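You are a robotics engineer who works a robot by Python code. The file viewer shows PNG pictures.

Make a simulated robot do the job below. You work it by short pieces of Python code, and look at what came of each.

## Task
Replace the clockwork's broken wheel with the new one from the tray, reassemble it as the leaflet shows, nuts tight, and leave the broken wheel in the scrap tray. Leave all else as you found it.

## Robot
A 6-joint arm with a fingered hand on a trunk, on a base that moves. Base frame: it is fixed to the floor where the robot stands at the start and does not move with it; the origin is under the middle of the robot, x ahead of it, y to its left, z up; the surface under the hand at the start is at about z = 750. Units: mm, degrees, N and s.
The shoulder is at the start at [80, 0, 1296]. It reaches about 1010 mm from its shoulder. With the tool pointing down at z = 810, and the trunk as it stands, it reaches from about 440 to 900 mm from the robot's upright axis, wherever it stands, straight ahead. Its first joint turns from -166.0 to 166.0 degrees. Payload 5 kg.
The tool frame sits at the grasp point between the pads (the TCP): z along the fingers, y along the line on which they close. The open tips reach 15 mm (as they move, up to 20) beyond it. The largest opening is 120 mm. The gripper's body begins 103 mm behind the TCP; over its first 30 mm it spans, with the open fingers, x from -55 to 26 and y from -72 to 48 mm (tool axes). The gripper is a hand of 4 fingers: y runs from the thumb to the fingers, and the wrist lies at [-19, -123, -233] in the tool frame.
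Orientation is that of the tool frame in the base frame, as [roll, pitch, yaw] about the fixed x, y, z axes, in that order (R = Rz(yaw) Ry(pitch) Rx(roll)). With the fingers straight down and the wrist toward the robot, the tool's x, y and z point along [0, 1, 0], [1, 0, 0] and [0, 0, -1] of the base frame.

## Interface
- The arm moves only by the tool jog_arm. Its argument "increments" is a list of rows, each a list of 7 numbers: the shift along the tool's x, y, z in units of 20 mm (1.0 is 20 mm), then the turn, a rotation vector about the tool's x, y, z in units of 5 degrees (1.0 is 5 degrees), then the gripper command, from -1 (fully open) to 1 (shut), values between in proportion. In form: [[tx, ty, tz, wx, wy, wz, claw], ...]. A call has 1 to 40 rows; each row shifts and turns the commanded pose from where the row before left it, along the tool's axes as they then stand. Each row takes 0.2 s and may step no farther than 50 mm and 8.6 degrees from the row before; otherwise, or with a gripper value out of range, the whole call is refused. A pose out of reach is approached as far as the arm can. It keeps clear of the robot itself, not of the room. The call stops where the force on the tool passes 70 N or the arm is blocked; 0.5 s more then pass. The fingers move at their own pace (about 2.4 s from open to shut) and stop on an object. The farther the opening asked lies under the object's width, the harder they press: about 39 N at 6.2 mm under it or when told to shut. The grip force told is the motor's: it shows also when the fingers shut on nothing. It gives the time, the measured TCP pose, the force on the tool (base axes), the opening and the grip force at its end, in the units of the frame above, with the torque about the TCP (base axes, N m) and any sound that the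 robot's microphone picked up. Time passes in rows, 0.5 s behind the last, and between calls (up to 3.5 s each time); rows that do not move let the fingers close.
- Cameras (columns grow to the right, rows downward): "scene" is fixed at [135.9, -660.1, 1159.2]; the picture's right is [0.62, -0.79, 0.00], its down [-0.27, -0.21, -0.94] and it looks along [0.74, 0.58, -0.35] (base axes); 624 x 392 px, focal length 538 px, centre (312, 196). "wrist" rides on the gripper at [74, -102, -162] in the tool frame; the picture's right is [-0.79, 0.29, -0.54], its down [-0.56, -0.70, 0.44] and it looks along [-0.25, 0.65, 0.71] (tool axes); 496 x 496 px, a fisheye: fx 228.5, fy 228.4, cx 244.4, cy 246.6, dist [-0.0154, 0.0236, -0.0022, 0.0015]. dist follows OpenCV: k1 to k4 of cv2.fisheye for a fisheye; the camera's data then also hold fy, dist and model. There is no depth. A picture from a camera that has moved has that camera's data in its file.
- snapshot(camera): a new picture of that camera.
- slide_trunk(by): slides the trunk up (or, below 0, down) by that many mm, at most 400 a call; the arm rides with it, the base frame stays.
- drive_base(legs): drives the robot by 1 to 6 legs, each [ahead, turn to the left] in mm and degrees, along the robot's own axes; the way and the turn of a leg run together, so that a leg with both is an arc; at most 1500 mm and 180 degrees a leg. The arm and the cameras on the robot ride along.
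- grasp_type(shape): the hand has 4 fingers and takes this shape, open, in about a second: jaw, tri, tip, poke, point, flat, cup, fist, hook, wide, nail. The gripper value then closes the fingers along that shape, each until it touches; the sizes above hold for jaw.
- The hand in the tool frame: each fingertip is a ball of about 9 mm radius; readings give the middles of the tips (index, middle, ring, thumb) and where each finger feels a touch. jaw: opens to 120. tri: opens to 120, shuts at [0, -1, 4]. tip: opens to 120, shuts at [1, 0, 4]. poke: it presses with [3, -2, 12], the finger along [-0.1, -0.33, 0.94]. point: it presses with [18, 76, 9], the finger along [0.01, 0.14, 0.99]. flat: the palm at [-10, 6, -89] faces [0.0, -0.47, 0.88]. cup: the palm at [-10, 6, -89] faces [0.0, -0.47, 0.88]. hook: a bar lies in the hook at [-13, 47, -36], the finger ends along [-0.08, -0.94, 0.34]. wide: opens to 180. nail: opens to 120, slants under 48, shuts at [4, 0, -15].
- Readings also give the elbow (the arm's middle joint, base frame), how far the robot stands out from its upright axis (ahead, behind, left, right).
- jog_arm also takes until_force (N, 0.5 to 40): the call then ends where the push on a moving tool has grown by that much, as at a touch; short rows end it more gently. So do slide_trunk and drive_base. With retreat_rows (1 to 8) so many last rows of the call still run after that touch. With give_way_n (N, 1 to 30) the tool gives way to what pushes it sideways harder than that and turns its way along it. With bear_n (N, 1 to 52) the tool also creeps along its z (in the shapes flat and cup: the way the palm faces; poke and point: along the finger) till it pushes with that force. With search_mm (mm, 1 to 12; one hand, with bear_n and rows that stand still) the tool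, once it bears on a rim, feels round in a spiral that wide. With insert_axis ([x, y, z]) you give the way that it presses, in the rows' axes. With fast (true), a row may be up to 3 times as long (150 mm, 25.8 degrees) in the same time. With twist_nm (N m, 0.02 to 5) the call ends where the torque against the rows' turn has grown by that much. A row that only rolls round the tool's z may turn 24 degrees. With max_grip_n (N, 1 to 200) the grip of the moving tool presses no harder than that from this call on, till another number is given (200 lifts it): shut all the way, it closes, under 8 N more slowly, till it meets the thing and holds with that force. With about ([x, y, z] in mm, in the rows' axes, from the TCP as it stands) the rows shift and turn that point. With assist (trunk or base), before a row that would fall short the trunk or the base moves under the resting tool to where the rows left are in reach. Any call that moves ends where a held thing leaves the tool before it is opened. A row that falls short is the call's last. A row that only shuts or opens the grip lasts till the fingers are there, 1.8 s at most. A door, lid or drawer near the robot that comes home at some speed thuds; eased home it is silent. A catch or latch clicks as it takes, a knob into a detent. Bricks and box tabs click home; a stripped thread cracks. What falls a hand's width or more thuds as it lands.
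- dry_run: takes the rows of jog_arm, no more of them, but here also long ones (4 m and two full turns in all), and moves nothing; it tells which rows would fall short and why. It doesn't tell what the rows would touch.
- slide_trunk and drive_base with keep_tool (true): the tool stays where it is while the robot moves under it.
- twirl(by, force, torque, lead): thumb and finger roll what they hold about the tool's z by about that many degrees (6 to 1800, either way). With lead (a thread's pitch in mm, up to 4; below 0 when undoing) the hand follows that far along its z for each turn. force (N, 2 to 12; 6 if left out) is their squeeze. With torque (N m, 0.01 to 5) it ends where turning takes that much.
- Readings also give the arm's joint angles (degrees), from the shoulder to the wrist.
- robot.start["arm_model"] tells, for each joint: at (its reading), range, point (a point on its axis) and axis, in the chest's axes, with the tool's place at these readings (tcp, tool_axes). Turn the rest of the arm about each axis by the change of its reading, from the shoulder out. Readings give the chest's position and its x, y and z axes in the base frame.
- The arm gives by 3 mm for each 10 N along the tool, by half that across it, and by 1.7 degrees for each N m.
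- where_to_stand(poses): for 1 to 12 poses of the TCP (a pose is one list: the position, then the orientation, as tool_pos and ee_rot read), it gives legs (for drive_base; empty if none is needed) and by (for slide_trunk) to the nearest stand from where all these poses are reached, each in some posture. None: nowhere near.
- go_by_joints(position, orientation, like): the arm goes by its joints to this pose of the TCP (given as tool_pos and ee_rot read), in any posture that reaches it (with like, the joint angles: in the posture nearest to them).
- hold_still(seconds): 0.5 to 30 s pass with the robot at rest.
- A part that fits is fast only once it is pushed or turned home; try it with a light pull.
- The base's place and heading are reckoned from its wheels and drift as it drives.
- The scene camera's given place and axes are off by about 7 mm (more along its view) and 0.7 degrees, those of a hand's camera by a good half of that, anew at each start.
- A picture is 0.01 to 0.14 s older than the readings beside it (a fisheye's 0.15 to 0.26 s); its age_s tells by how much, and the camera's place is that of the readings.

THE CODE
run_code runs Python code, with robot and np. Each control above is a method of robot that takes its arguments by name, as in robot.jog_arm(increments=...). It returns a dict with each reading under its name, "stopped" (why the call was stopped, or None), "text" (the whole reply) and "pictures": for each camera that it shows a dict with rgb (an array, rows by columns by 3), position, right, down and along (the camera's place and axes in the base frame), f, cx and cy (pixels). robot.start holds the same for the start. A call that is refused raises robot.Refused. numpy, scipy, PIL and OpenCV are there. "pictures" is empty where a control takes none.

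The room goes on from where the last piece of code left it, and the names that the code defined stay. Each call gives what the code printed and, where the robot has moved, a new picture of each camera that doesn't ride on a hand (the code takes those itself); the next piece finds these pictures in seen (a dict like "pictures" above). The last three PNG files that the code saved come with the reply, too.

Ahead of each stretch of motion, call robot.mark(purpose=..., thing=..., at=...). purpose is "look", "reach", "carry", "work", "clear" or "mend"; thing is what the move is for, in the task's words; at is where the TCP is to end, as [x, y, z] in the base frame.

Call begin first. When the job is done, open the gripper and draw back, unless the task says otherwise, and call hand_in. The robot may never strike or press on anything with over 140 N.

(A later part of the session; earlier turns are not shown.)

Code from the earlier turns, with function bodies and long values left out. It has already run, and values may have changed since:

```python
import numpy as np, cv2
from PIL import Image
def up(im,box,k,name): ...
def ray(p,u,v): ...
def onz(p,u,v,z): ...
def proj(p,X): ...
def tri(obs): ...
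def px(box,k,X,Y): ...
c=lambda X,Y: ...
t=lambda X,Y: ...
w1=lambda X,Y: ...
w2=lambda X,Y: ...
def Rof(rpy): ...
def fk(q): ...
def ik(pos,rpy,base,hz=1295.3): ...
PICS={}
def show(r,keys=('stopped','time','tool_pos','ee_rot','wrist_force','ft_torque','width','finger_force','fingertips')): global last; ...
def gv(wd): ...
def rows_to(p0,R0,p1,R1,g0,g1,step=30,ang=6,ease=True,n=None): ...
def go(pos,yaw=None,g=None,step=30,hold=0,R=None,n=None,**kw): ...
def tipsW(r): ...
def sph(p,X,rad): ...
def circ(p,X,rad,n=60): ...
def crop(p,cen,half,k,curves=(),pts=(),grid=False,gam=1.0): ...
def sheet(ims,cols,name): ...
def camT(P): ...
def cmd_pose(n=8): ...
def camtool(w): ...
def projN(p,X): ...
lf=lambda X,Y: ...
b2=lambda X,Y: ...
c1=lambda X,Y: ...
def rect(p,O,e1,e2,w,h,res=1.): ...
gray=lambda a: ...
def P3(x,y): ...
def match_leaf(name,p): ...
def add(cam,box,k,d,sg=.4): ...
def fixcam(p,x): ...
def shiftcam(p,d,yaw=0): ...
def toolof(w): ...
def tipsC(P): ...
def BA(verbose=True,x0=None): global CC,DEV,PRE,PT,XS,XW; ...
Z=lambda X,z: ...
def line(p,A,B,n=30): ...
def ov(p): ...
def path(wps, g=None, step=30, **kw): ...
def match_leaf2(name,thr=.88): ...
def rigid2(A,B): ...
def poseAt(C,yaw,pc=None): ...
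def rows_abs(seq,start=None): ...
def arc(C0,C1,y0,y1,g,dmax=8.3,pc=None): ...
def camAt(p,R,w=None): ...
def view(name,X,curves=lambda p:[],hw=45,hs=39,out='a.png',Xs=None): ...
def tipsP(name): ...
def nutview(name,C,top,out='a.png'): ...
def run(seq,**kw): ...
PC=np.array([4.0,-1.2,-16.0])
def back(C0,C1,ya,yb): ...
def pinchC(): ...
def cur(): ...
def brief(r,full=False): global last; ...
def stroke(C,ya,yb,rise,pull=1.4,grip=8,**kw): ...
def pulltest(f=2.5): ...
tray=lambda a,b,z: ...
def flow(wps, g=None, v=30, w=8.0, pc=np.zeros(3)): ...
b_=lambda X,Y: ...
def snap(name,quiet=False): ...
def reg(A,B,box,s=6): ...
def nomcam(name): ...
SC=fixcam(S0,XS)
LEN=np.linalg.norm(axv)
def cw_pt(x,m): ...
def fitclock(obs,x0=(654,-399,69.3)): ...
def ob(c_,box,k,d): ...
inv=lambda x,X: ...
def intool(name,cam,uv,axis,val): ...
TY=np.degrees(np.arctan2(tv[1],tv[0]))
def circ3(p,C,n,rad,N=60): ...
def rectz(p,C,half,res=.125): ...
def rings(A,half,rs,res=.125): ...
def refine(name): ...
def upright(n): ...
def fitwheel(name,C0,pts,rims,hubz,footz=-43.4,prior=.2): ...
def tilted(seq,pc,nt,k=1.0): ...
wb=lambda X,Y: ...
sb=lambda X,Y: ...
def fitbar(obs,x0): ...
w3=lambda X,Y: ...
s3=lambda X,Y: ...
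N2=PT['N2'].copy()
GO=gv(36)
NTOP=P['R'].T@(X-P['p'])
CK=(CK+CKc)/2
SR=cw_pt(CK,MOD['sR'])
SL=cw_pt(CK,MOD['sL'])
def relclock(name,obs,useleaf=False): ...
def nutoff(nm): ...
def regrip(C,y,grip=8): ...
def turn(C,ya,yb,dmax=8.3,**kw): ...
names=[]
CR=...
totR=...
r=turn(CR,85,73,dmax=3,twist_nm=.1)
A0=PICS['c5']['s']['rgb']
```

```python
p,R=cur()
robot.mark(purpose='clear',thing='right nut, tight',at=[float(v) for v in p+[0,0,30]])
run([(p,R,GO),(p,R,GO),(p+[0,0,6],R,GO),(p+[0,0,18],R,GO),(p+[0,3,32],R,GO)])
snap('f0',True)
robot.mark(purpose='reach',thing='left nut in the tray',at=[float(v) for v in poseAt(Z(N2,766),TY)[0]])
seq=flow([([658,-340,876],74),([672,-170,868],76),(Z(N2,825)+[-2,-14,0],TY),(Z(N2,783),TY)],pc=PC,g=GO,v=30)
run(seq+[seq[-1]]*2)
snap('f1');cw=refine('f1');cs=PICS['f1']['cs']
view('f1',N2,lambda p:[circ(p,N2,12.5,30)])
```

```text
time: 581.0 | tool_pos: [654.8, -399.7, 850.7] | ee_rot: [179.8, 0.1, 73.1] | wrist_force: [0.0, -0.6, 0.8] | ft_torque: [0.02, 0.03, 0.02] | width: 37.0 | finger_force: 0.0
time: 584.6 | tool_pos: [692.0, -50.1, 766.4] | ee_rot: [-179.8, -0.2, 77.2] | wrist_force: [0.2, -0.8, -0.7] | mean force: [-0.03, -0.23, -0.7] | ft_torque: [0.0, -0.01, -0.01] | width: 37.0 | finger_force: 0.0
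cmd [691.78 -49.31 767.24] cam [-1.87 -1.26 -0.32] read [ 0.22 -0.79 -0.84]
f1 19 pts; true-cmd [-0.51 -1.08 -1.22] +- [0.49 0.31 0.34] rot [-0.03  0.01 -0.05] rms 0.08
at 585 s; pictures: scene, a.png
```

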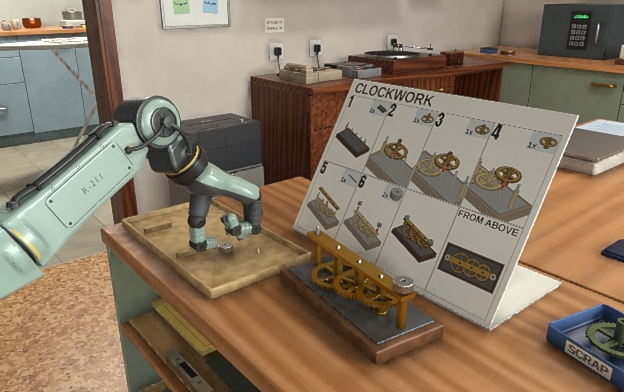

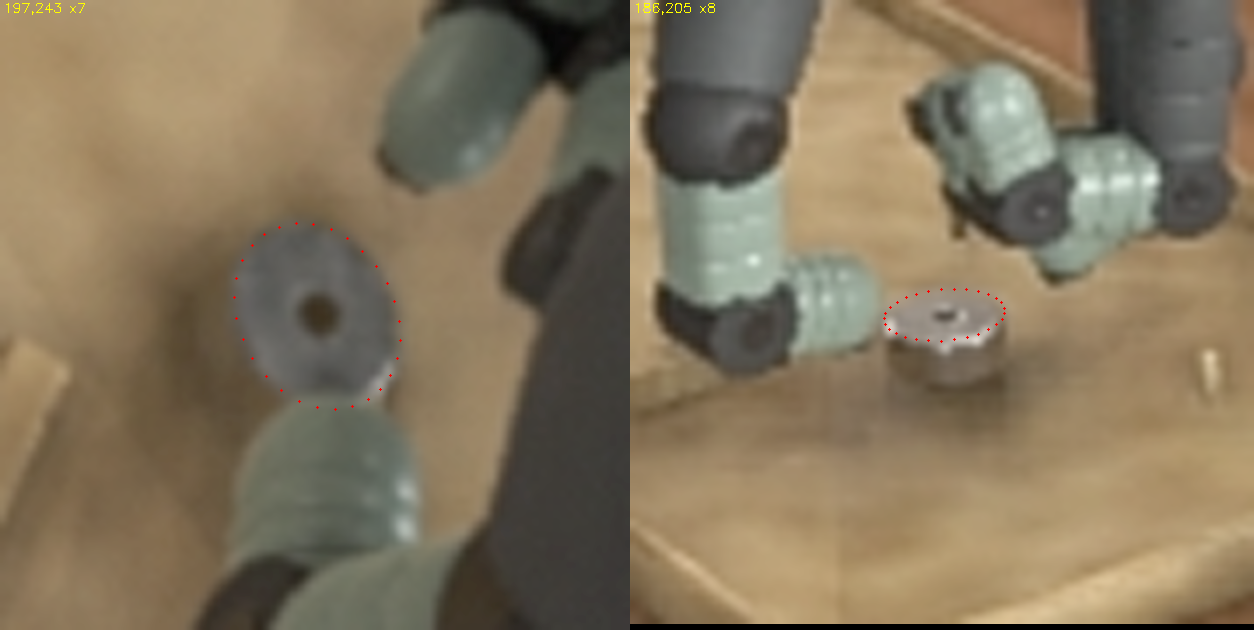

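```python
p,R=cur();q=p+[.3,.8,0]
r=run([(Z(q,z),R,GO) for z in (762,757,754,752,750.5,749,747.5,746)],until_force=2)
p,R=cur()
r=run([(p,R,1)]*5,max_grip_n=8);brief(r,True)
robot.mark(purpose='carry',thing='left nut to its stud',at=[727,-217,824])
p,R=cur()
r=run([(p+[0,0,d],R,1) for d in (3,9,17,25,25,25)]);brief(r,True)
snap('f3');cw=refine('f3');cs=PICS['f3']['cs'];P=PICS['f3'];T=P['p']+P['R']@NTOP
view('f3',T,lambda p:[circ(p,T,12.5,30),circ(p,T-[0,0,10.5],12.5,30)],hw=31,hs=22)
```

```text
time: 586.7 | tool_pos: [692.6, -49.3, 749.5] | ee_rot: [-179.9, -0.2, 77.2] | wrist_force: [-0.9, -0.1, 2.2] | ft_torque: [0.02, -0.05, -0.01] | width: 35.8 | finger_force: 0.0 | touch: [[7.4, 21.6, -5.5], -, -, -] | stopped in row 8: the force on the tool changed by as much as was asked; the commanded pose now lies on the row's line, as far along as the tool got
time: 588.7 | tool_pos: [692.2, -47.2, 750.0] | ee_rot: [-179.9, -0.2, 77.2] | wrist_force: [-0.5, 0.5, 0.8] | mean force: [0.12, -0.17, 1.06] | ft_torque: [-0.03, -0.02, -0.02] | width: 18.3 | finger_force: 8.0 | touch: [[4.8, 11.3, -14.1], -, -, [2.6, -13.3, -16.3]]
time: 588.7 | tool_pos: [692.2, -47.2, 750.0] | ee_rot: [-179.9, -0.2, 77.2] | wrist_force: [-0.5, 0.5, 0.8] | mean force: [0.12, -0.17, 1.06] | ft_torque: [-0.03, -0.02, -0.02] | width: 18.3 | finger_force: 8.0 | fingertips: [[4.4, 16.4, -15.1], [-11.1, -3.3, -68.4], [-32.7, -7.2, -76.0], [3.2, -21.0, -16.8]] | touch: [[4.8, 11.3, -14.1], -, -, [2.6, -13.3, -16.3]]
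time: 590.0 | tool_pos: [692.1, -46.6, 775.0] | ee_rot: [-179.8, -0.2, 77.2] | wrist_force: [0.5, 0.5, 0.1] | mean force: [0.04, 0.37, -0.21] | ft_torque: [0.0, 0.01, 0.0] | width: 18.3 | finger_force: 7.9 | touch: [[4.8, 11.2, -15.0], -, -, [3.1, -12.6, -15.3]]
time: 590.0 | tool_pos: [692.1, -46.6, 775.0] | ee_rot: [-179.8, -0.2, 77.2] | wrist_force: [0.5, 0.5, 0.1] | mean force: [0.04, 0.37, -0.21] | ft_torque: [0.0, 0.01, 0.0] | width: 18.3 | finger_force: 7.9 | fingertips: [[4.4, 16.4, -15.1], [-11.3, -2.3, -68.3], [-33.4, -4.9, -78.0], [3.2, -21.0, -16.8]] | touch: [[4.8, 11.2, -15.0], -, -, [3.1, -12.6, -15.3]]
cmd [692.19 -48.22 775.48] cam [ 0.9   1.76 -0.99] read [-0.09  1.62 -0.48]
f3 19 pts; true-cmd [ 0.32  1.36 -1.2 ] +- [0.5  0.31 0.36] rot [ 0.06 -0.02 -0.03] rms 0.14
at 590 s; pictures: scene, a.png
```

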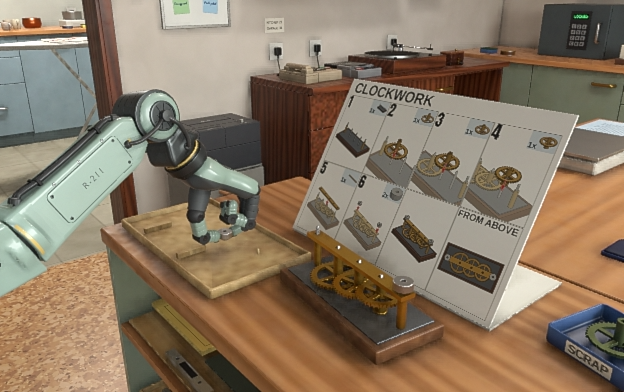

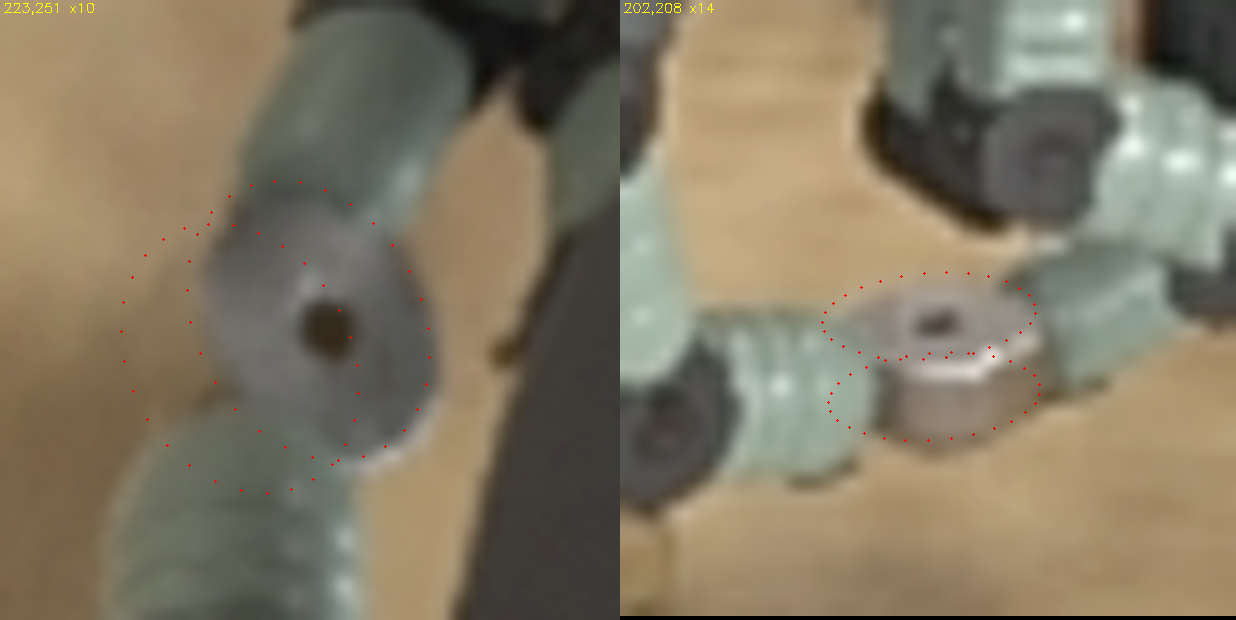

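```python
X,e=tri([(cw,*px((223,251),10,325,329)),(cs,*px((202,208),14,937-620,324))]);NTOP2=P['R'].T@(X-P['p']);print(NTOP2,e)
NB=NTOP2+[0,0,13.8]
p,R=cur();B0=p+R@NB
seq=flow([(B0+[2,-10,42],78),([712,-160,856],81),(Z(SL,854)+[-2,12,0],83),(Z(SL,842.5),83)],pc=NB,v=24)
run(seq+[seq[-1]]*3);brief(last,True)
snap('f4');cw=refine('f4');cs=PICS['f4']['cs'];P=PICS['f4'];T=P['p']+P['R']@NTOP2;print(T,SL)
view('f4',T-[0,0,12],lambda p:[circ(p,T,12.5,30),line(p,SL,Z(SL,826),8)],hw=39,hs=26)
```

```text
[  2.19  -0.85 -19.45] [0.07, 0.07]
time: 593.1 | tool_pos: [724.0, -216.9, 836.2] | ee_rot: [180.0, 0.2, 82.8] | wrist_force: [0.2, -0.2, -0.5] | mean force: [0.37, -0.03, -0.59] | ft_torque: [-0.02, -0.02, 0.0] | width: 17.8 | finger_force: 8.1 | touch: [[5.2, 10.2, -14.1], -, -, [3.5, -13.8, -16.2]]
time: 593.1 | tool_pos: [724.0, -216.9, 836.2] | ee_rot: [180.0, 0.2, 82.8] | wrist_force: [0.2, -0.2, -0.5] | mean force: [0.37, -0.03, -0.59] | ft_torque: [-0.02, -0.02, 0.0] | width: 17.8 | finger_force: 8.1 | fingertips: [[4.4, 16.4, -15.1], [-11.3, -2.3, -68.3], [-33.4, -4.9, -78.0], [2.9, -21.0, -15.9]] | touch: [[5.2, 10.2, -14.1], -, -, [3.5, -13.8, -16.2]]
cmd [ 724.23 -217.83  836.49] cam [-2.53  0.66 -1.03] read [-0.23  0.93 -0.29]
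f4 19 pts; true-cmd [-1.39  0.62 -0.83] +- [0.23 0.2  0.27] rot [-0.07  0.   -0.02] rms 0.09
[ 722.27 -214.87  855.11] [ 723.59 -215.56  837.5 ]
at 593 s; pictures: scene, a.png
```

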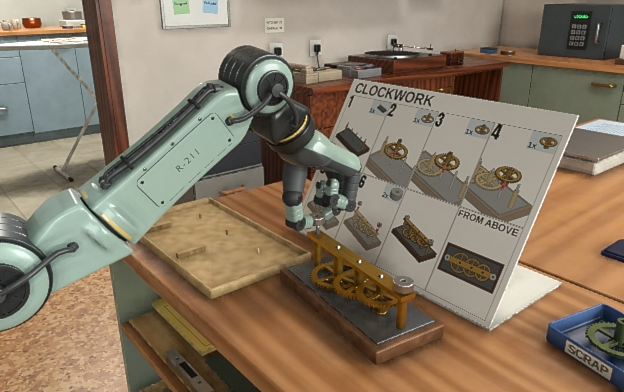

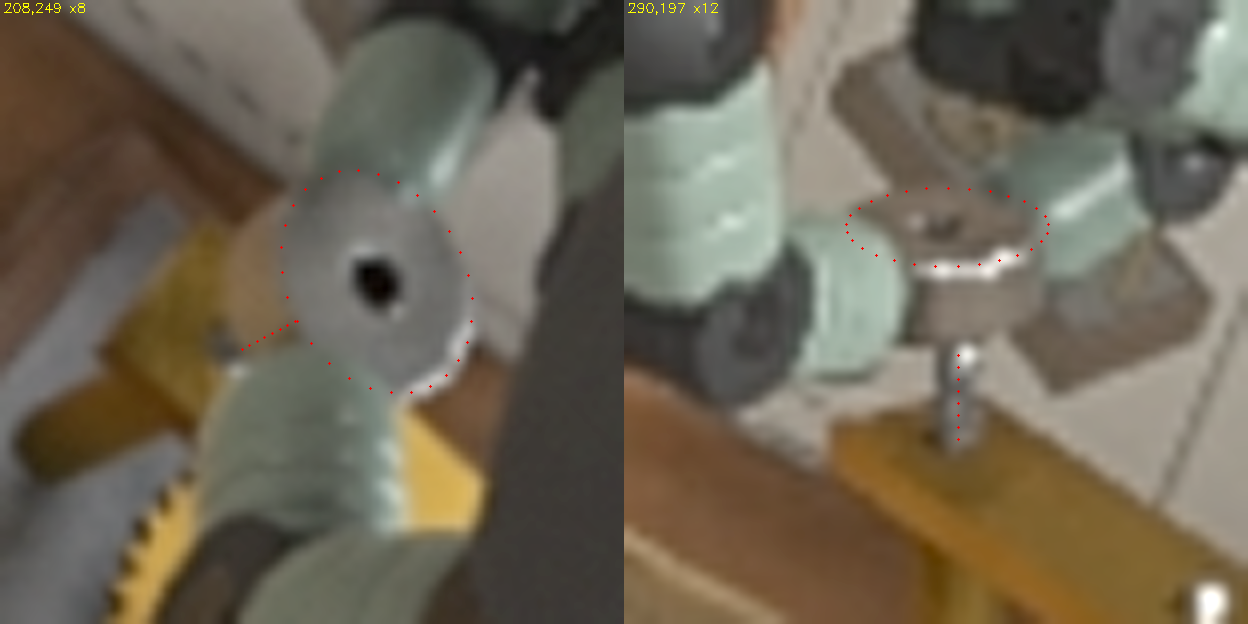

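```python
print(onz(cw,*px((208,249),8,50,448),774.5),onz(cw,*px((208,249),8,100,352),825.8),cw_pt(CK,[LEN+12.3,-11,825.8]),onz(cw,*px((208,249),8,212,222),825.8),cw_pt(CK,[LEN+12.3,11,825.8]))
p,R=cur();q=p+[1.3,-.8,0]
run([(q-[0,0,d],R,1) for d in (.7,1.7,2.5,2.5,2.5)],until_force=2)
snap('f5');cw=refine('f5');cs=PICS['f5']['cs'];P=PICS['f5'];T=P['p']+P['R']@NTOP2;print(T,SL)
view('f5',T-[0,0,12],lambda p:[circ(p,T,12.5,30),line(p,Z(SL,853),Z(SL,826),14)],hw=39,hs=26)
```

```text
[ 723.95 -215.67  774.5 ] [ 715.28 -198.3   825.8 ] [ 717.63 -200.18  825.8 ] [ 737.79 -207.77  825.8 ] [ 738.22 -207.93  825.8 ]
time: 594.3 | tool_pos: [725.0, -218.6, 834.5] | ee_rot: [180.0, 0.2, 82.8] | wrist_force: [-0.3, 0.9, -0.8] | mean force: [-0.07, 0.14, 0.15] | ft_torque: [-0.01, 0.0, 0.01] | width: 17.8 | finger_force: 7.3 | touch: [[5.0, 9.3, -14.8], -, -, [3.0, -12.6, -16.5]]
cmd [ 725.4  -218.77  833.66] cam [-0.78  0.82 -0.28] read [-0.4   0.17  0.84]
f5 19 pts; true-cmd [-1.    0.12  0.1 ] +- [0.23 0.2  0.27] rot [-0.08 -0.   -0.03] rms 0.06
[ 723.85 -216.3   853.21] [ 723.59 -215.56  837.5 ]
at 594 s; pictures: scene, a.png
```

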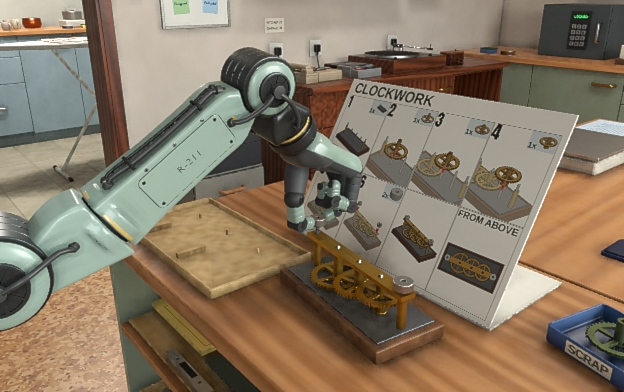

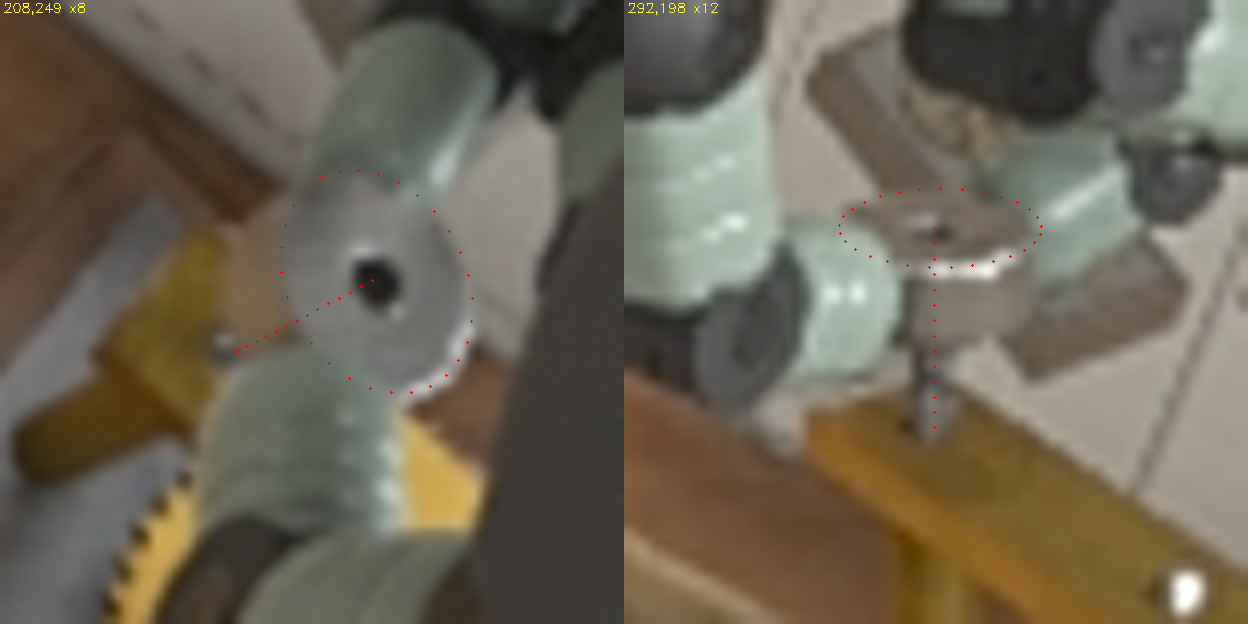

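```python
p,R=cur();q=p+[-.1,.4,0]
r=run([(q-[0,0,d],R,1) for d in (1.5,3,4.5,6,7.5,9,10.5,12,13.5,15)],until_force=3);brief(r,True)
snap('f6');cw=refine('f6');P=PICS['f6'];T=P['p']+P['R']@NTOP2;print(T)
view('f6',T-[0,0,8],lambda p:[circ(p,Z(SL,844.5),12.5,30)],hw=39,hs=26)
```

```text
time: 596.7 | tool_pos: [725.1, -219.1, 824.5] | ee_rot: [180.0, 0.2, 82.8] | wrist_force: [-0.2, -2.1, 1.0] | ft_torque: [0.02, 0.02, 0.01] | width: 17.8 | finger_force: 8.2 | touch: [[5.8, 9.6, -15.1], -, -, [3.4, -13.0, -16.3]] | stopped in row 9: the force on the tool changed by as much as was asked; the commanded pose now lies on the row's line, as far along as the tool got
time: 596.7 | tool_pos: [725.1, -219.1, 824.5] | ee_rot: [180.0, 0.2, 82.8] | wrist_force: [-0.2, -2.1, 1.0] | ft_torque: [0.02, 0.02, 0.01] | width: 17.8 | finger_force: 8.2 | fingertips: [[5.2, 16.5, -15.7], [-11.3, -2.3, -68.3], [-33.4, -4.9, -78.0], [2.7, -22.3, -16.2]] | touch: [[5.8, 9.6, -15.1], -, -, [3.4, -13.0, -16.3]] | stopped in row 9: the force on the tool changed by as much as was asked; the commanded pose now lies on the row's line, as far along as the tool got
cmd [ 724.93 -218.5   823.65] cam [-0.01 -0.1   0.09] read [ 0.17 -0.6   0.85]
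f6 20 pts; true-cmd [-0.03  0.41  0.41] +- [0.23 0.19 0.26] rot [-0.04 -0.01 -0.05] rms 0.06
[ 724.34 -215.75  843.5 ]
at 597 s; pictures: scene, a.png
```

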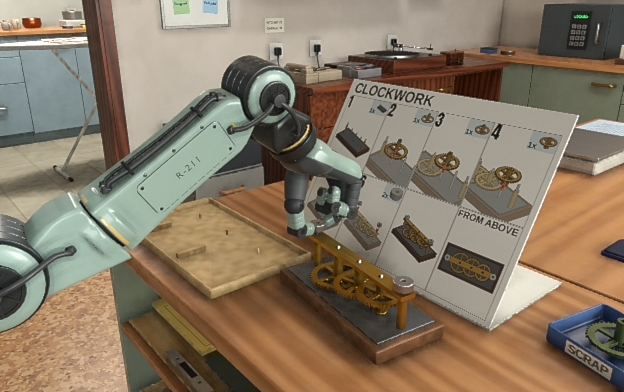

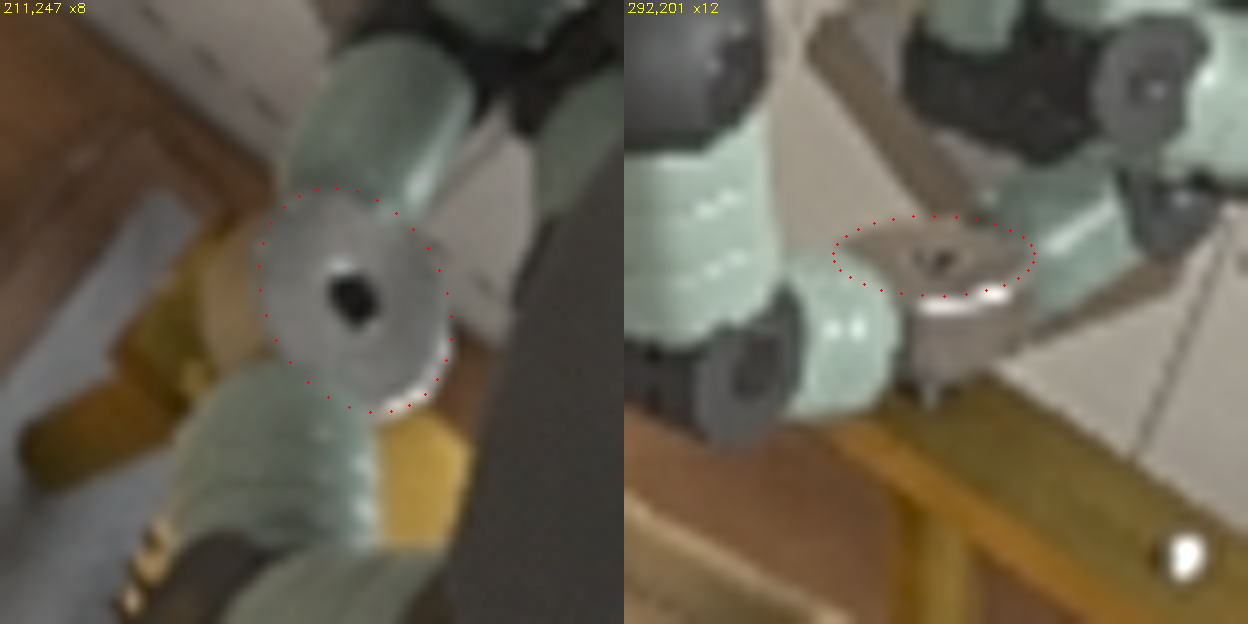

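```python
robot.mark(purpose='work',thing='left nut: screw on and tighten',at=[720.,-217.,821.])
pc2=np.array([2.5,-.9,-16]);p,R=cur();C0=p+R@pc2;CL=np.array([723.6,-215.6,839.6]);print(C0)
a=arc(C0,Z(CL,C0[2]-.2),82.8,8,1,pc=pc2)
r=run(a+[a[-1]]*2,bear_n=2,twist_nm=.12);totL=75;namesL=[]
if not r['stopped']:
  for i in range(3):
    regrip(CL,140);nm=f'h{len(namesL)+1}';snap(nm,True);namesL.append(nm)
    r=turn(CL,140,7,twist_nm=.12,**(dict(bear_n=2) if i==0 else {}));totL+=133;CL=CL-[0,0,.37]
    if r['stopped']: break
A_=PICS['h1']['w']['rgb']
for nm in namesL[1:]:
    B=PICS[nm]['w']['rgb'];print(reg(A_,B,(249,278,260,289)),reg(A_,B,(214,272,234,308)))
sheet([crop(PICS[n_]['cw'],(243,283),34,5,gam=.7) for n_ in namesL+['L12']],4,'a.png')
```

```text
[ 724.38 -215.9   839.65]
time: 599.5 | tool_pos: [721.7, -217.6, 825.0] | ee_rot: [180.0, 0.0, 8.1] | wrist_force: [-1.2, -0.5, 0.4] | mean force: [-0.9, -0.39, 1.17] | ft_torque: [0.03, -0.02, 0.01] | width: 17.9 | finger_force: 7.9 | touch: [[5.6, 9.9, -15.2], -, -, [2.7, -14.1, -15.8]]
time: 606.1 | tool_pos: [728.2, -216.9, 824.3] | ee_rot: [179.9, 0.0, 140.0] | wrist_force: [-0.8, -0.2, 1.2] | ft_torque: [0.0, -0.03, -0.01] | width: 17.1 | finger_force: 8.4 | touch: [[3.9, 9.8, -13.5], -, -, [4.1, -14.6, -15.7]]
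time: 610.5 | tool_pos: [719.6, -217.5, 822.9] | ee_rot: [179.9, -0.5, 7.2] | wrist_force: [-3.6, -1.9, 1.0] | mean force: [-2.54, -1.12, 1.66] | ft_torque: [0.0, -0.01, 0.03] | width: 16.9 | finger_force: 8.2 | touch: [[3.9, 11.6, -13.9], -, -, [3.8, -14.7, -15.5]]
time: 617.7 | tool_pos: [726.9, -218.1, 823.5] | ee_rot: [179.9, 0.0, 139.7] | wrist_force: [0.3, 0.8, -0.1] | ft_torque: [-0.02, -0.01, 0.03] | width: 18.6 | finger_force: 7.9 | touch: [[3.0, 11.2, -15.3], -, -, [4.4, -13.1, -16.8]]
time: 621.8 | tool_pos: [719.6, -217.4, 823.0] | ee_rot: [179.9, -0.3, 7.1] | wrist_force: [-2.9, -0.4, 1.0] | mean force: [-2.84, 0.09, 0.07] | ft_torque: [-0.01, -0.04, 0.06] | width: 18.5 | finger_force: 8.0 | touch: [[3.5, 10.8, -14.4], -, -, [3.9, -12.9, -17.0]]
time: 628.6 | tool_pos: [726.3, -217.2, 824.1] | ee_rot: [-180.0, 0.0, 140.0] | wrist_force: [1.0, -0.1, -0.3] | ft_torque: [0.02, 0.02, 0.01] | width: 19.6 | finger_force: 6.4 | touch: [[4.3, 10.1, -15.4], -, -, [3.5, -13.5, -17.4]]
time: 632.9 | tool_pos: [720.0, -217.1, 823.6] | ee_rot: [180.0, -0.2, 7.1] | wrist_force: [-1.1, 0.5, 0.2] | mean force: [0.54, 0.07, 0.6] | ft_torque: [-0.04, -0.01, 0.02] | width: 18.5 | finger_force: 7.8 | touch: [[3.7, 11.2, -14.7], -, -, [4.3, -12.7, -16.5]]
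(array([0.88, 0.25]), 0.92) (array([ 0.75, -0.25]), 0.96)
(array([ 1.25, -0.5 ]), 0.91) (array([ 1.  , -0.12]), 0.93)
at 633 s; pictures: scene, a.png
```

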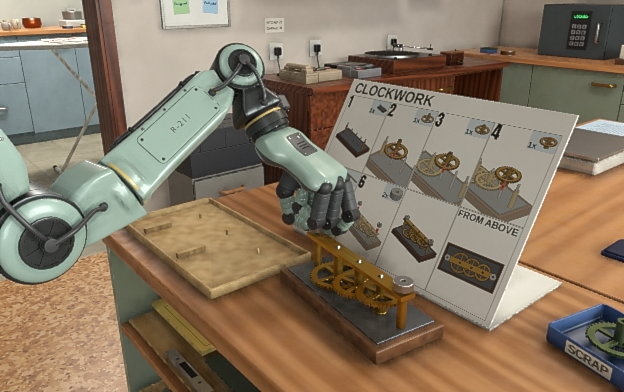

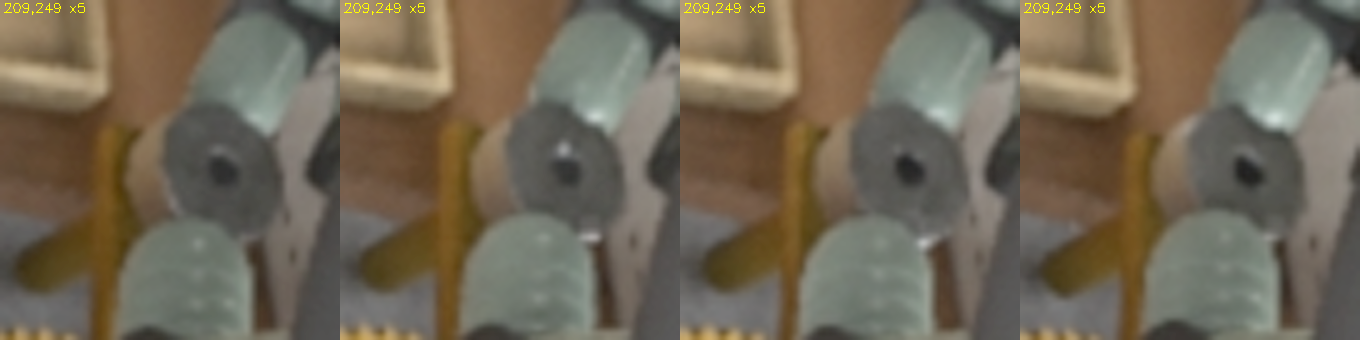

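```python
cw,cs=snap('h4e')
sheet([crop(PICS[n_]['s'],(318,229),20,12,[circ(SC,Z(SL,844),12.5,30)],gam=.7) for n_ in ('f6','h4e','h3')],3,'a.png')
view('h4e',Z(SL,838),lambda p:[circ(p,Z(SL,843),12.5,30)],hw=45,hs=26,out='b.png')
```

```text
cmd [ 719.98 -216.92  823.05] cam [-1.33  0.87 -0.35] read [ 0.02 -0.18  0.55]
at 633 s; pictures: scene, a.png, b.png
```

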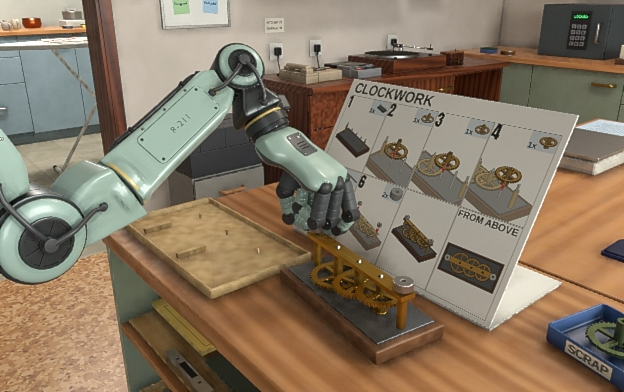

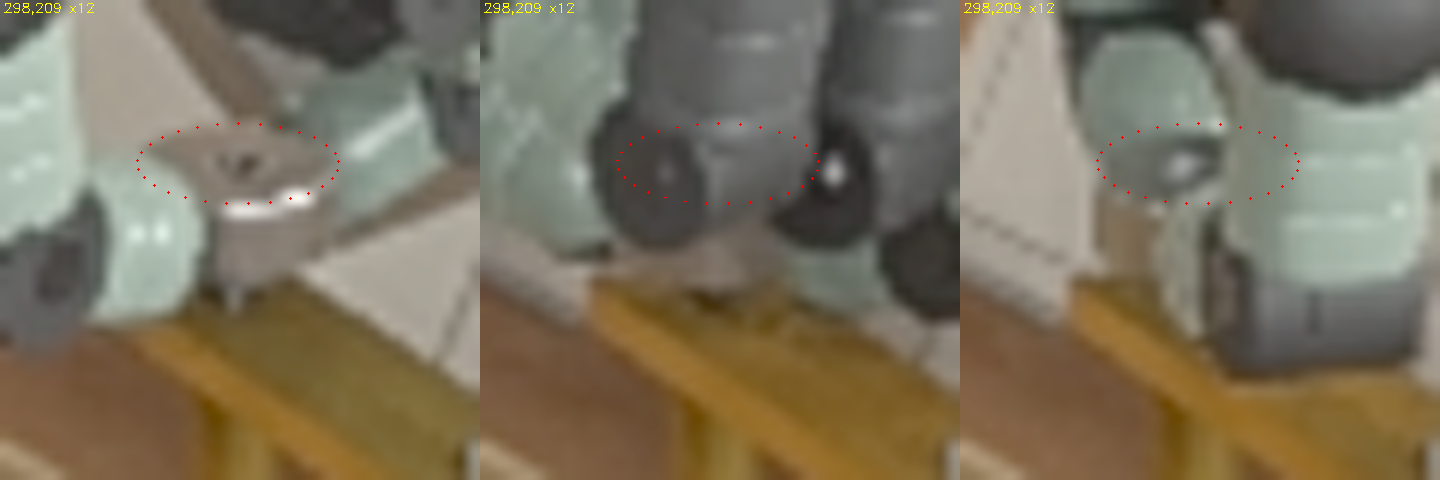

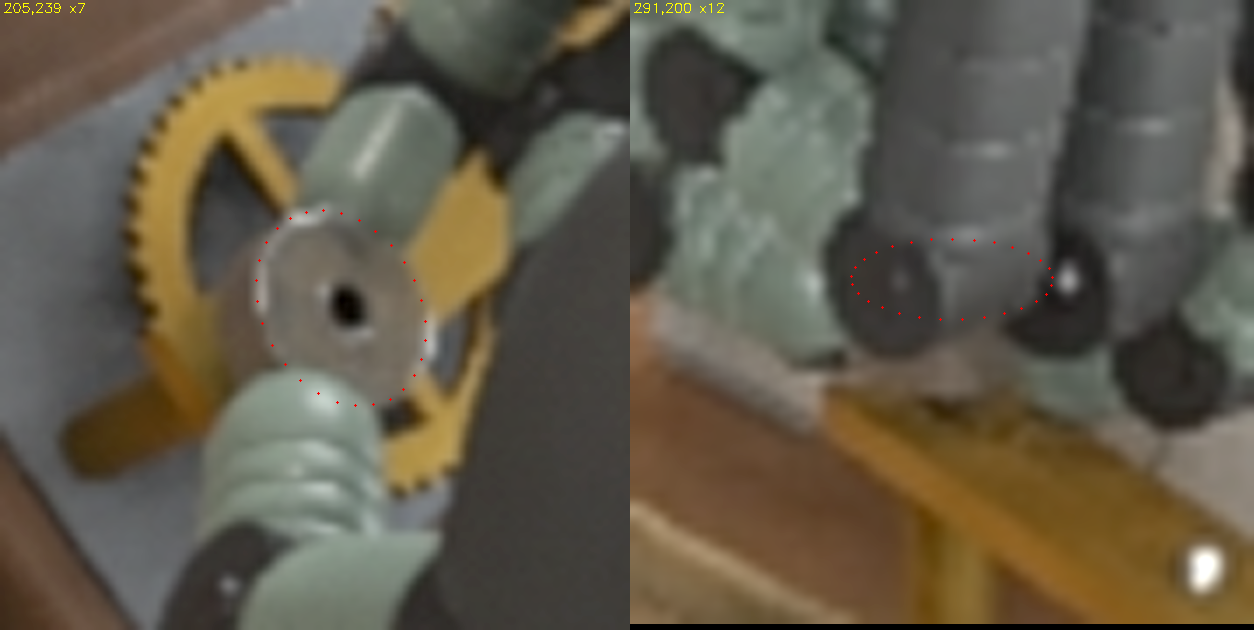

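```python
print(CL, totL, SL, SR, namesL)
print(cur())
print(last.keys() if isinstance(last,dict) else last)
```

```text
[ 723.6  -215.6   838.49] 474 [ 723.59 -215.56  837.5 ] [ 654.77 -398.28  837.5 ] ['h1', 'h2', 'h3']
(array([ 719.98, -216.92,  823.05]), array([[ 0.99,  0.12, -0.  ],
       [ 0.12, -0.99,  0.  ],
       [-0.  , -0.  , -1.  ]]))
dict_keys(['stopped', 'text', 'time', 'tool_pos', 'ee_rot', 'wrist_force', 'mean force', 'ft_torque', 'width', 'finger_force', 'shape', 'fingertips', 'touch', 'joint angles', 'elbow', "joints allow a turn about the tool's z of", 'trunk travel left (down, up)', 'robot x, y, heading', 'stands out', 'chest position', 'chest axes', 'pictures'])
at 633 s; pictures: scene
```

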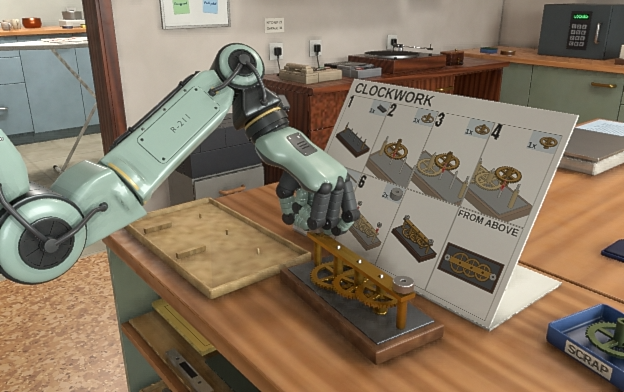

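```python
robot.mark(purpose='work',thing='left nut',at=[float(x) for x in poseAt(CL,7)[0]])
for i in range(3):
    CL[2]=max(837.2,CL[2]-0.37) if i else CL[2]
    r=regrip(CL,140)
    if r['stopped']: break
    n='h%d'%(len(namesL)+1);snap(n,True);namesL.append(n)
    r=turn(CL,140,7,twist_nm=.12)
    if r['stopped']: break
    totL+=133
print(totL,CL)
ims=[]
for n in namesL:
    s=PICS[n]['s']['rgb']
    ims.append(np.array(Image.fromarray(s[209:249,298:338]).resize((240,240),Image.BICUBIC)))
Image.fromarray(np.hstack(ims)).save('a.png')
```

```text
time: 639.6 | tool_pos: [726.5, -217.3, 822.9] | ee_rot: [179.8, 0.0, 140.0] | wrist_force: [-0.5, -1.2, 0.5] | ft_torque: [0.0, 0.01, 0.02] | width: 18.5 | finger_force: 8.1 | touch: [[3.3, 11.0, -14.5], -, -, [4.3, -14.5, -16.2]]
time: 643.9 | tool_pos: [718.8, -216.6, 822.4] | ee_rot: [-179.9, 0.2, 7.0] | wrist_force: [0.4, 0.1, -0.3] | mean force: [0.96, 0.09, 0.41] | ft_torque: [-0.01, -0.01, 0.04] | width: 18.5 | finger_force: 7.7 | touch: [[3.1, 11.7, -15.1], -, -, [3.9, -13.2, -15.5]]
time: 650.8 | tool_pos: [726.1, -217.4, 821.7] | ee_rot: [179.9, 0.2, 140.0] | wrist_force: [-1.4, -1.4, 2.0] | ft_torque: [0.02, -0.03, 0.08] | width: 19.7 | finger_force: 6.1 | touch: [[3.7, 10.9, -14.3], -, -, [4.0, -13.9, -17.0]]
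time: 655.1 | tool_pos: [720.1, -216.6, 821.8] | ee_rot: [179.9, -0.4, 6.8] | wrist_force: [-2.4, -1.5, -0.5] | mean force: [-1.51, -2.67, -0.46] | ft_torque: [0.02, 0.0, 0.04] | width: 18.4 | finger_force: 7.7 | touch: [[2.4, 10.4, -13.9], -, -, [3.7, -13.3, -16.6]]
time: 661.6 | tool_pos: [729.0, -217.1, 820.4] | ee_rot: [179.7, -0.1, 139.7] | wrist_force: [-0.1, -1.0, 0.4] | ft_torque: [0.03, -0.04, 0.04] | width: 20.1 | finger_force: 3.5 | touch: [[2.9, 11.4, -14.7], -, -, [5.5, -13.6, -16.9]]
time: 666.0 | tool_pos: [719.9, -216.6, 821.1] | ee_rot: [-179.9, -0.2, 6.8] | wrist_force: [-1.6, -2.1, 0.7] | mean force: [-2.03, -1.56, -0.02] | ft_torque: [-0.03, -0.03, -0.02] | width: 18.4 | finger_force: 8.3 | touch: [[3.0, 10.7, -13.5], -, -, [4.0, -13.6, -16.2]]
873 [ 723.6  -215.6   837.75]
at 666 s; pictures: scene, a.png
```

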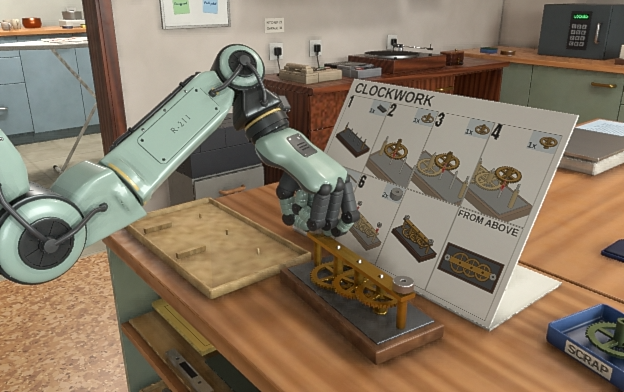

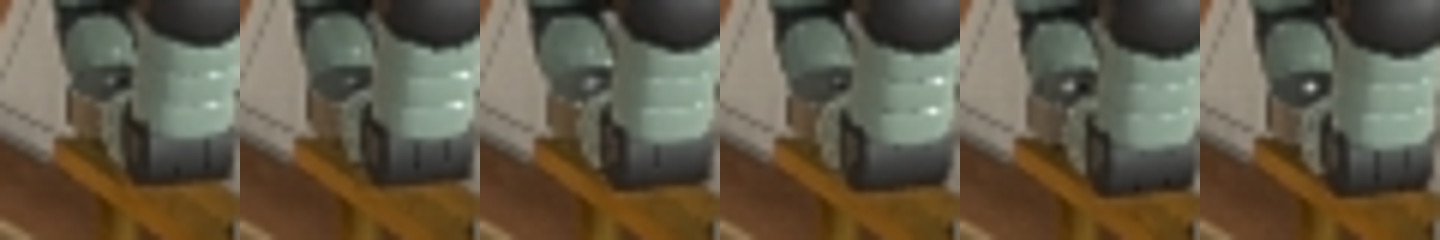

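```python
for i in range(2):
    CL[2]=max(837.2,CL[2]-0.37)
    r=regrip(CL,140)
    if r['stopped']: break
    n='h%d'%(len(namesL)+1);snap(n,True);namesL.append(n)
    r=turn(CL,140,7,twist_nm=.12)
    if r['stopped']: break
    totL+=133
print(totL,CL)
ims=[]
for n in namesL[-6:]:
    s=PICS[n]['s']['rgb']
    ims.append(np.array(Image.fromarray(s[209:249,298:338]).resize((240,240),Image.BICUBIC)))
Image.fromarray(np.hstack(ims)).save('a.png')
```

```text
time: 672.4 | tool_pos: [726.9, -217.4, 820.9] | ee_rot: [179.9, 0.2, 139.9] | wrist_force: [0.1, 0.3, 0.0] | ft_torque: [0.03, 0.03, 0.05] | width: 21.5 | finger_force: 3.7 | touch: [[3.4, 10.9, -15.4], -, -, [5.0, -13.8, -17.1]]
time: 676.5 | tool_pos: [719.7, -216.9, 821.6] | ee_rot: [179.6, -0.2, 6.9] | wrist_force: [-3.8, -1.4, -0.7] | mean force: [-3.95, -1.42, -0.41] | ft_torque: [0.0, -0.05, 0.04] | width: 18.7 | finger_force: 8.0 | touch: [[2.7, 11.6, -14.0], -, -, [3.9, -12.7, -17.3]]
time: 683.1 | tool_pos: [726.3, -216.5, 822.6] | ee_rot: [179.9, 0.2, 140.2] | wrist_force: [-0.6, -0.7, -0.3] | ft_torque: [-0.02, 0.04, 0.02] | width: 20.4 | finger_force: 6.4 | touch: [[2.5, 10.6, -15.2], -, -, [5.3, -14.1, -16.8]]
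time: 687.6 | tool_pos: [719.8, -216.1, 822.2] | ee_rot: [-180.0, -0.2, 7.1] | wrist_force: [-1.3, -1.7, 2.0] | mean force: [-1.61, -0.64, 0.87] | ft_torque: [0.0, -0.04, 0.01] | width: 17.8 | finger_force: 8.3 | touch: [[4.3, 10.5, -13.9], -, -, [4.3, -14.1, -17.4]]
1139 [ 723.6 -215.6  837.2]
at 688 s; pictures: scene, a.png
```

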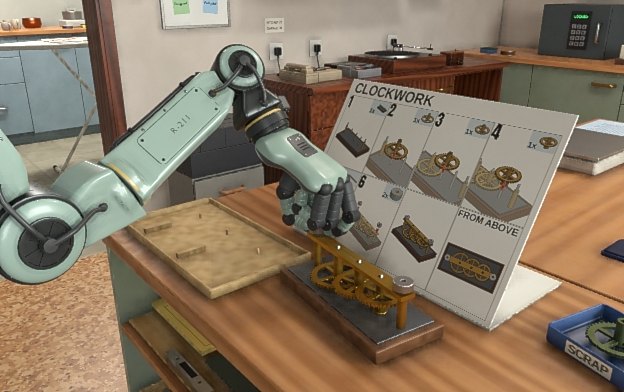

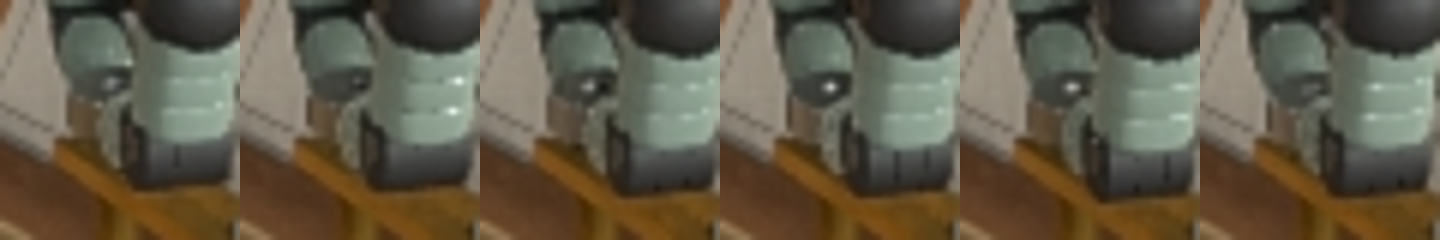

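```python
for i in range(3):
    r=regrip(CL,130,10)
    if r['stopped']: break
    n='h%d'%(len(namesL)+1);snap(n,True);namesL.append(n)
    r=turn(CL,130,10,dmax=7,twist_nm=.12)
    totL+=130-r['ee_rot'][2]
    if r['stopped'] or r['ft_torque'][2]>0.08: break
print(totL,CL)
ims=[]
for n in namesL[-6:]:
    s=PICS[n]['s']['rgb']
    ims.append(np.array(Image.fromarray(s[209:249,298:338]).resize((240,240),Image.BICUBIC)))
Image.fromarray(np.hstack(ims)).save('a.png')
```

```text
time: 694.1 | tool_pos: [727.0, -217.4, 821.5] | ee_rot: [-179.9, 0.2, 130.1] | wrist_force: [-0.8, -1.1, 0.7] | ft_torque: [0.01, -0.03, 0.0] | width: 20.6 | finger_force: 9.7 | touch: [[4.2, 12.1, -15.6], -, -, [2.1, -13.8, -16.8]]
time: 698.8 | tool_pos: [720.2, -217.1, 821.8] | ee_rot: [179.7, -0.5, 10.2] | wrist_force: [-0.8, 1.2, 0.3] | mean force: [-1.64, 0.83, -0.29] | ft_torque: [-0.02, 0.02, 0.04] | width: 18.3 | finger_force: 10.3 | touch: [[4.9, 11.0, -15.1], -, -, [0.7, -14.5, -16.8]]
time: 705.0 | tool_pos: [727.5, -217.9, 820.8] | ee_rot: [-179.8, 0.0, 130.2] | wrist_force: [0.9, 0.0, 0.2] | ft_torque: [0.01, -0.02, 0.0] | width: 18.4 | finger_force: 9.6 | touch: [[3.8, 11.3, -14.3], -, -, [4.6, -14.4, -18.3]]
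time: 709.5 | tool_pos: [718.7, -217.6, 820.2] | ee_rot: [179.7, -0.3, 9.7] | wrist_force: [-2.8, -2.2, 0.9] | mean force: [-3.03, -0.65, -0.34] | ft_torque: [0.01, -0.05, 0.0] | width: 17.9 | finger_force: 10.1 | touch: [[4.1, 11.1, -13.8], -, -, [4.5, -13.3, -17.0]]
time: 715.5 | tool_pos: [727.4, -219.0, 822.2] | ee_rot: [-180.0, -0.1, 129.8] | wrist_force: [2.1, -1.5, 0.8] | ft_torque: [0.03, 0.0, 0.05] | width: 20.1 | finger_force: 6.9 | touch: [[4.2, 11.6, -14.7], -, -, [6.4, -14.4, -16.7]]
time: 720.0 | tool_pos: [718.2, -218.0, 820.0] | ee_rot: [-180.0, -0.1, 9.9] | wrist_force: [-4.2, 1.9, 1.5] | mean force: [-3.53, 1.11, 1.91] | ft_torque: [0.0, -0.1, 0.06] | width: 19.5 | finger_force: 10.1 | touch: [[5.7, 11.2, -14.9], -, -, [2.3, -14.2, -16.6]]
1499.1999999999998 [ 723.6 -215.6  837.2]
at 720 s; pictures: scene, a.png
```

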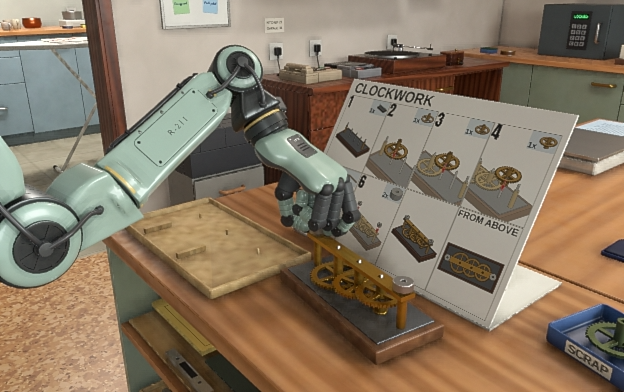

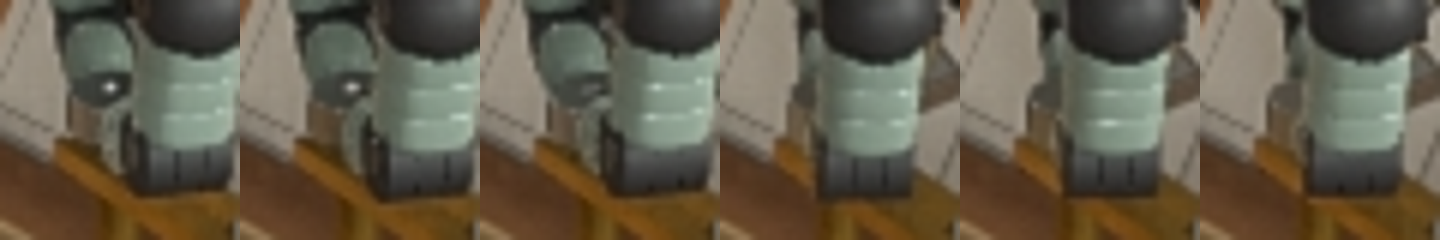

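```python
CL[2]=836.8
r=regrip(CL,125,12)
n='h%d'%(len(namesL)+1);snap(n,True);namesL.append(n)
r=turn(CL,125,65,dmax=5,twist_nm=.12)
totL+=125-r['ee_rot'][2];print(totL)
```

```text
time: 727.2 | tool_pos: [726.7, -217.1, 822.4] | ee_rot: [180.0, -0.3, 124.9] | wrist_force: [0.8, -1.6, 1.3] | ft_torque: [0.02, -0.02, 0.02] | width: 17.4 | finger_force: 11.6 | touch: [[4.6, 10.3, -13.7], -, -, [4.1, -14.0, -17.3]]
time: 729.4 | tool_pos: [723.9, -218.6, 821.1] | ee_rot: [179.7, -0.2, 95.5] | wrist_force: [1.6, 0.6, 0.1] | ft_torque: [0.0, 0.03, 0.12] | width: 17.7 | finger_force: 12.2 | touch: [[2.8, 11.1, -15.2], -, -, [3.1, -13.6, -17.6]] | stopped in row 7: the torque grew by the amount asked; the commanded pose is now the measured one
1528.6999999999998
at 729 s; pictures: scene
```

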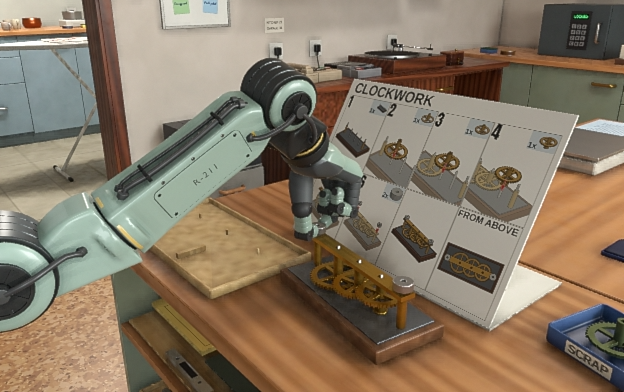

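```python
CL2=pinchC();print(CL2)
r=turn(np.array([723.6,-215.6,CL2[2]]),95.5,80,dmax=3,twist_nm=.12,max_grip_n=14)
print(r['ft_torque'],r['text'])
```

```text
[ 723.13 -214.73  837.77]
time: 732.5 | tool_pos: [725.1, -219.1, 821.7] | ee_rot: [180.0, -0.1, 80.6] | wrist_force: [0.1, -0.1, 0.0] | mean force: [0.11, -0.39, 0.23] | ft_torque: [0.03, -0.02, 0.21] | width: 17.5 | finger_force: 14.4 | touch: [[2.7, 10.7, -14.9], -, -, [2.9, -14.0, -17.0]]
[0.03, -0.02, 0.21] time: 732.5
tool_pos: [725.1, -219.1, 821.7]
ee_rot: [180.0, -0.1, 80.6]
wrist_force: [0.1, -0.1, 0.0]
mean force: [0.11, -0.39, 0.23]
ft_torque: [0.03, -0.02, 0.21]
width: 17.5
finger_force: 14.4
shape: nail
fingertips: [[4.6, 16.6, -14.9], [-11.2, -3.2, -70.0], [-32.8, -4.9, -77.3], [1.2, -21.3, -17.6]]
touch: [[2.7, 10.7, -14.9], -, -, [2.9, -14.0, -17.0]]
joint angles: [-7.6, 10.1, 0.0, 113.0, 7.0, -86.7, -9.3]
elbow: [314.1, -111.6, 902.8]
joints allow a turn about the tool's z of: [90.0, -80.0]
trunk travel left (down, up): [-575.0, 265.0]
robot x, y, heading: [141.8, -34.9, -28.3]
stands out: [667.0, 296.0, 338.0, 338.0]
chest position: [140.9, -33.1, 1295.1]
chest axes: [[0.8806, -0.4738, -0.0001], [0.4738, 0.8806, 0.0], [0.0, 0.0, 1.0]]
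at 733 s; pictures: scene
```

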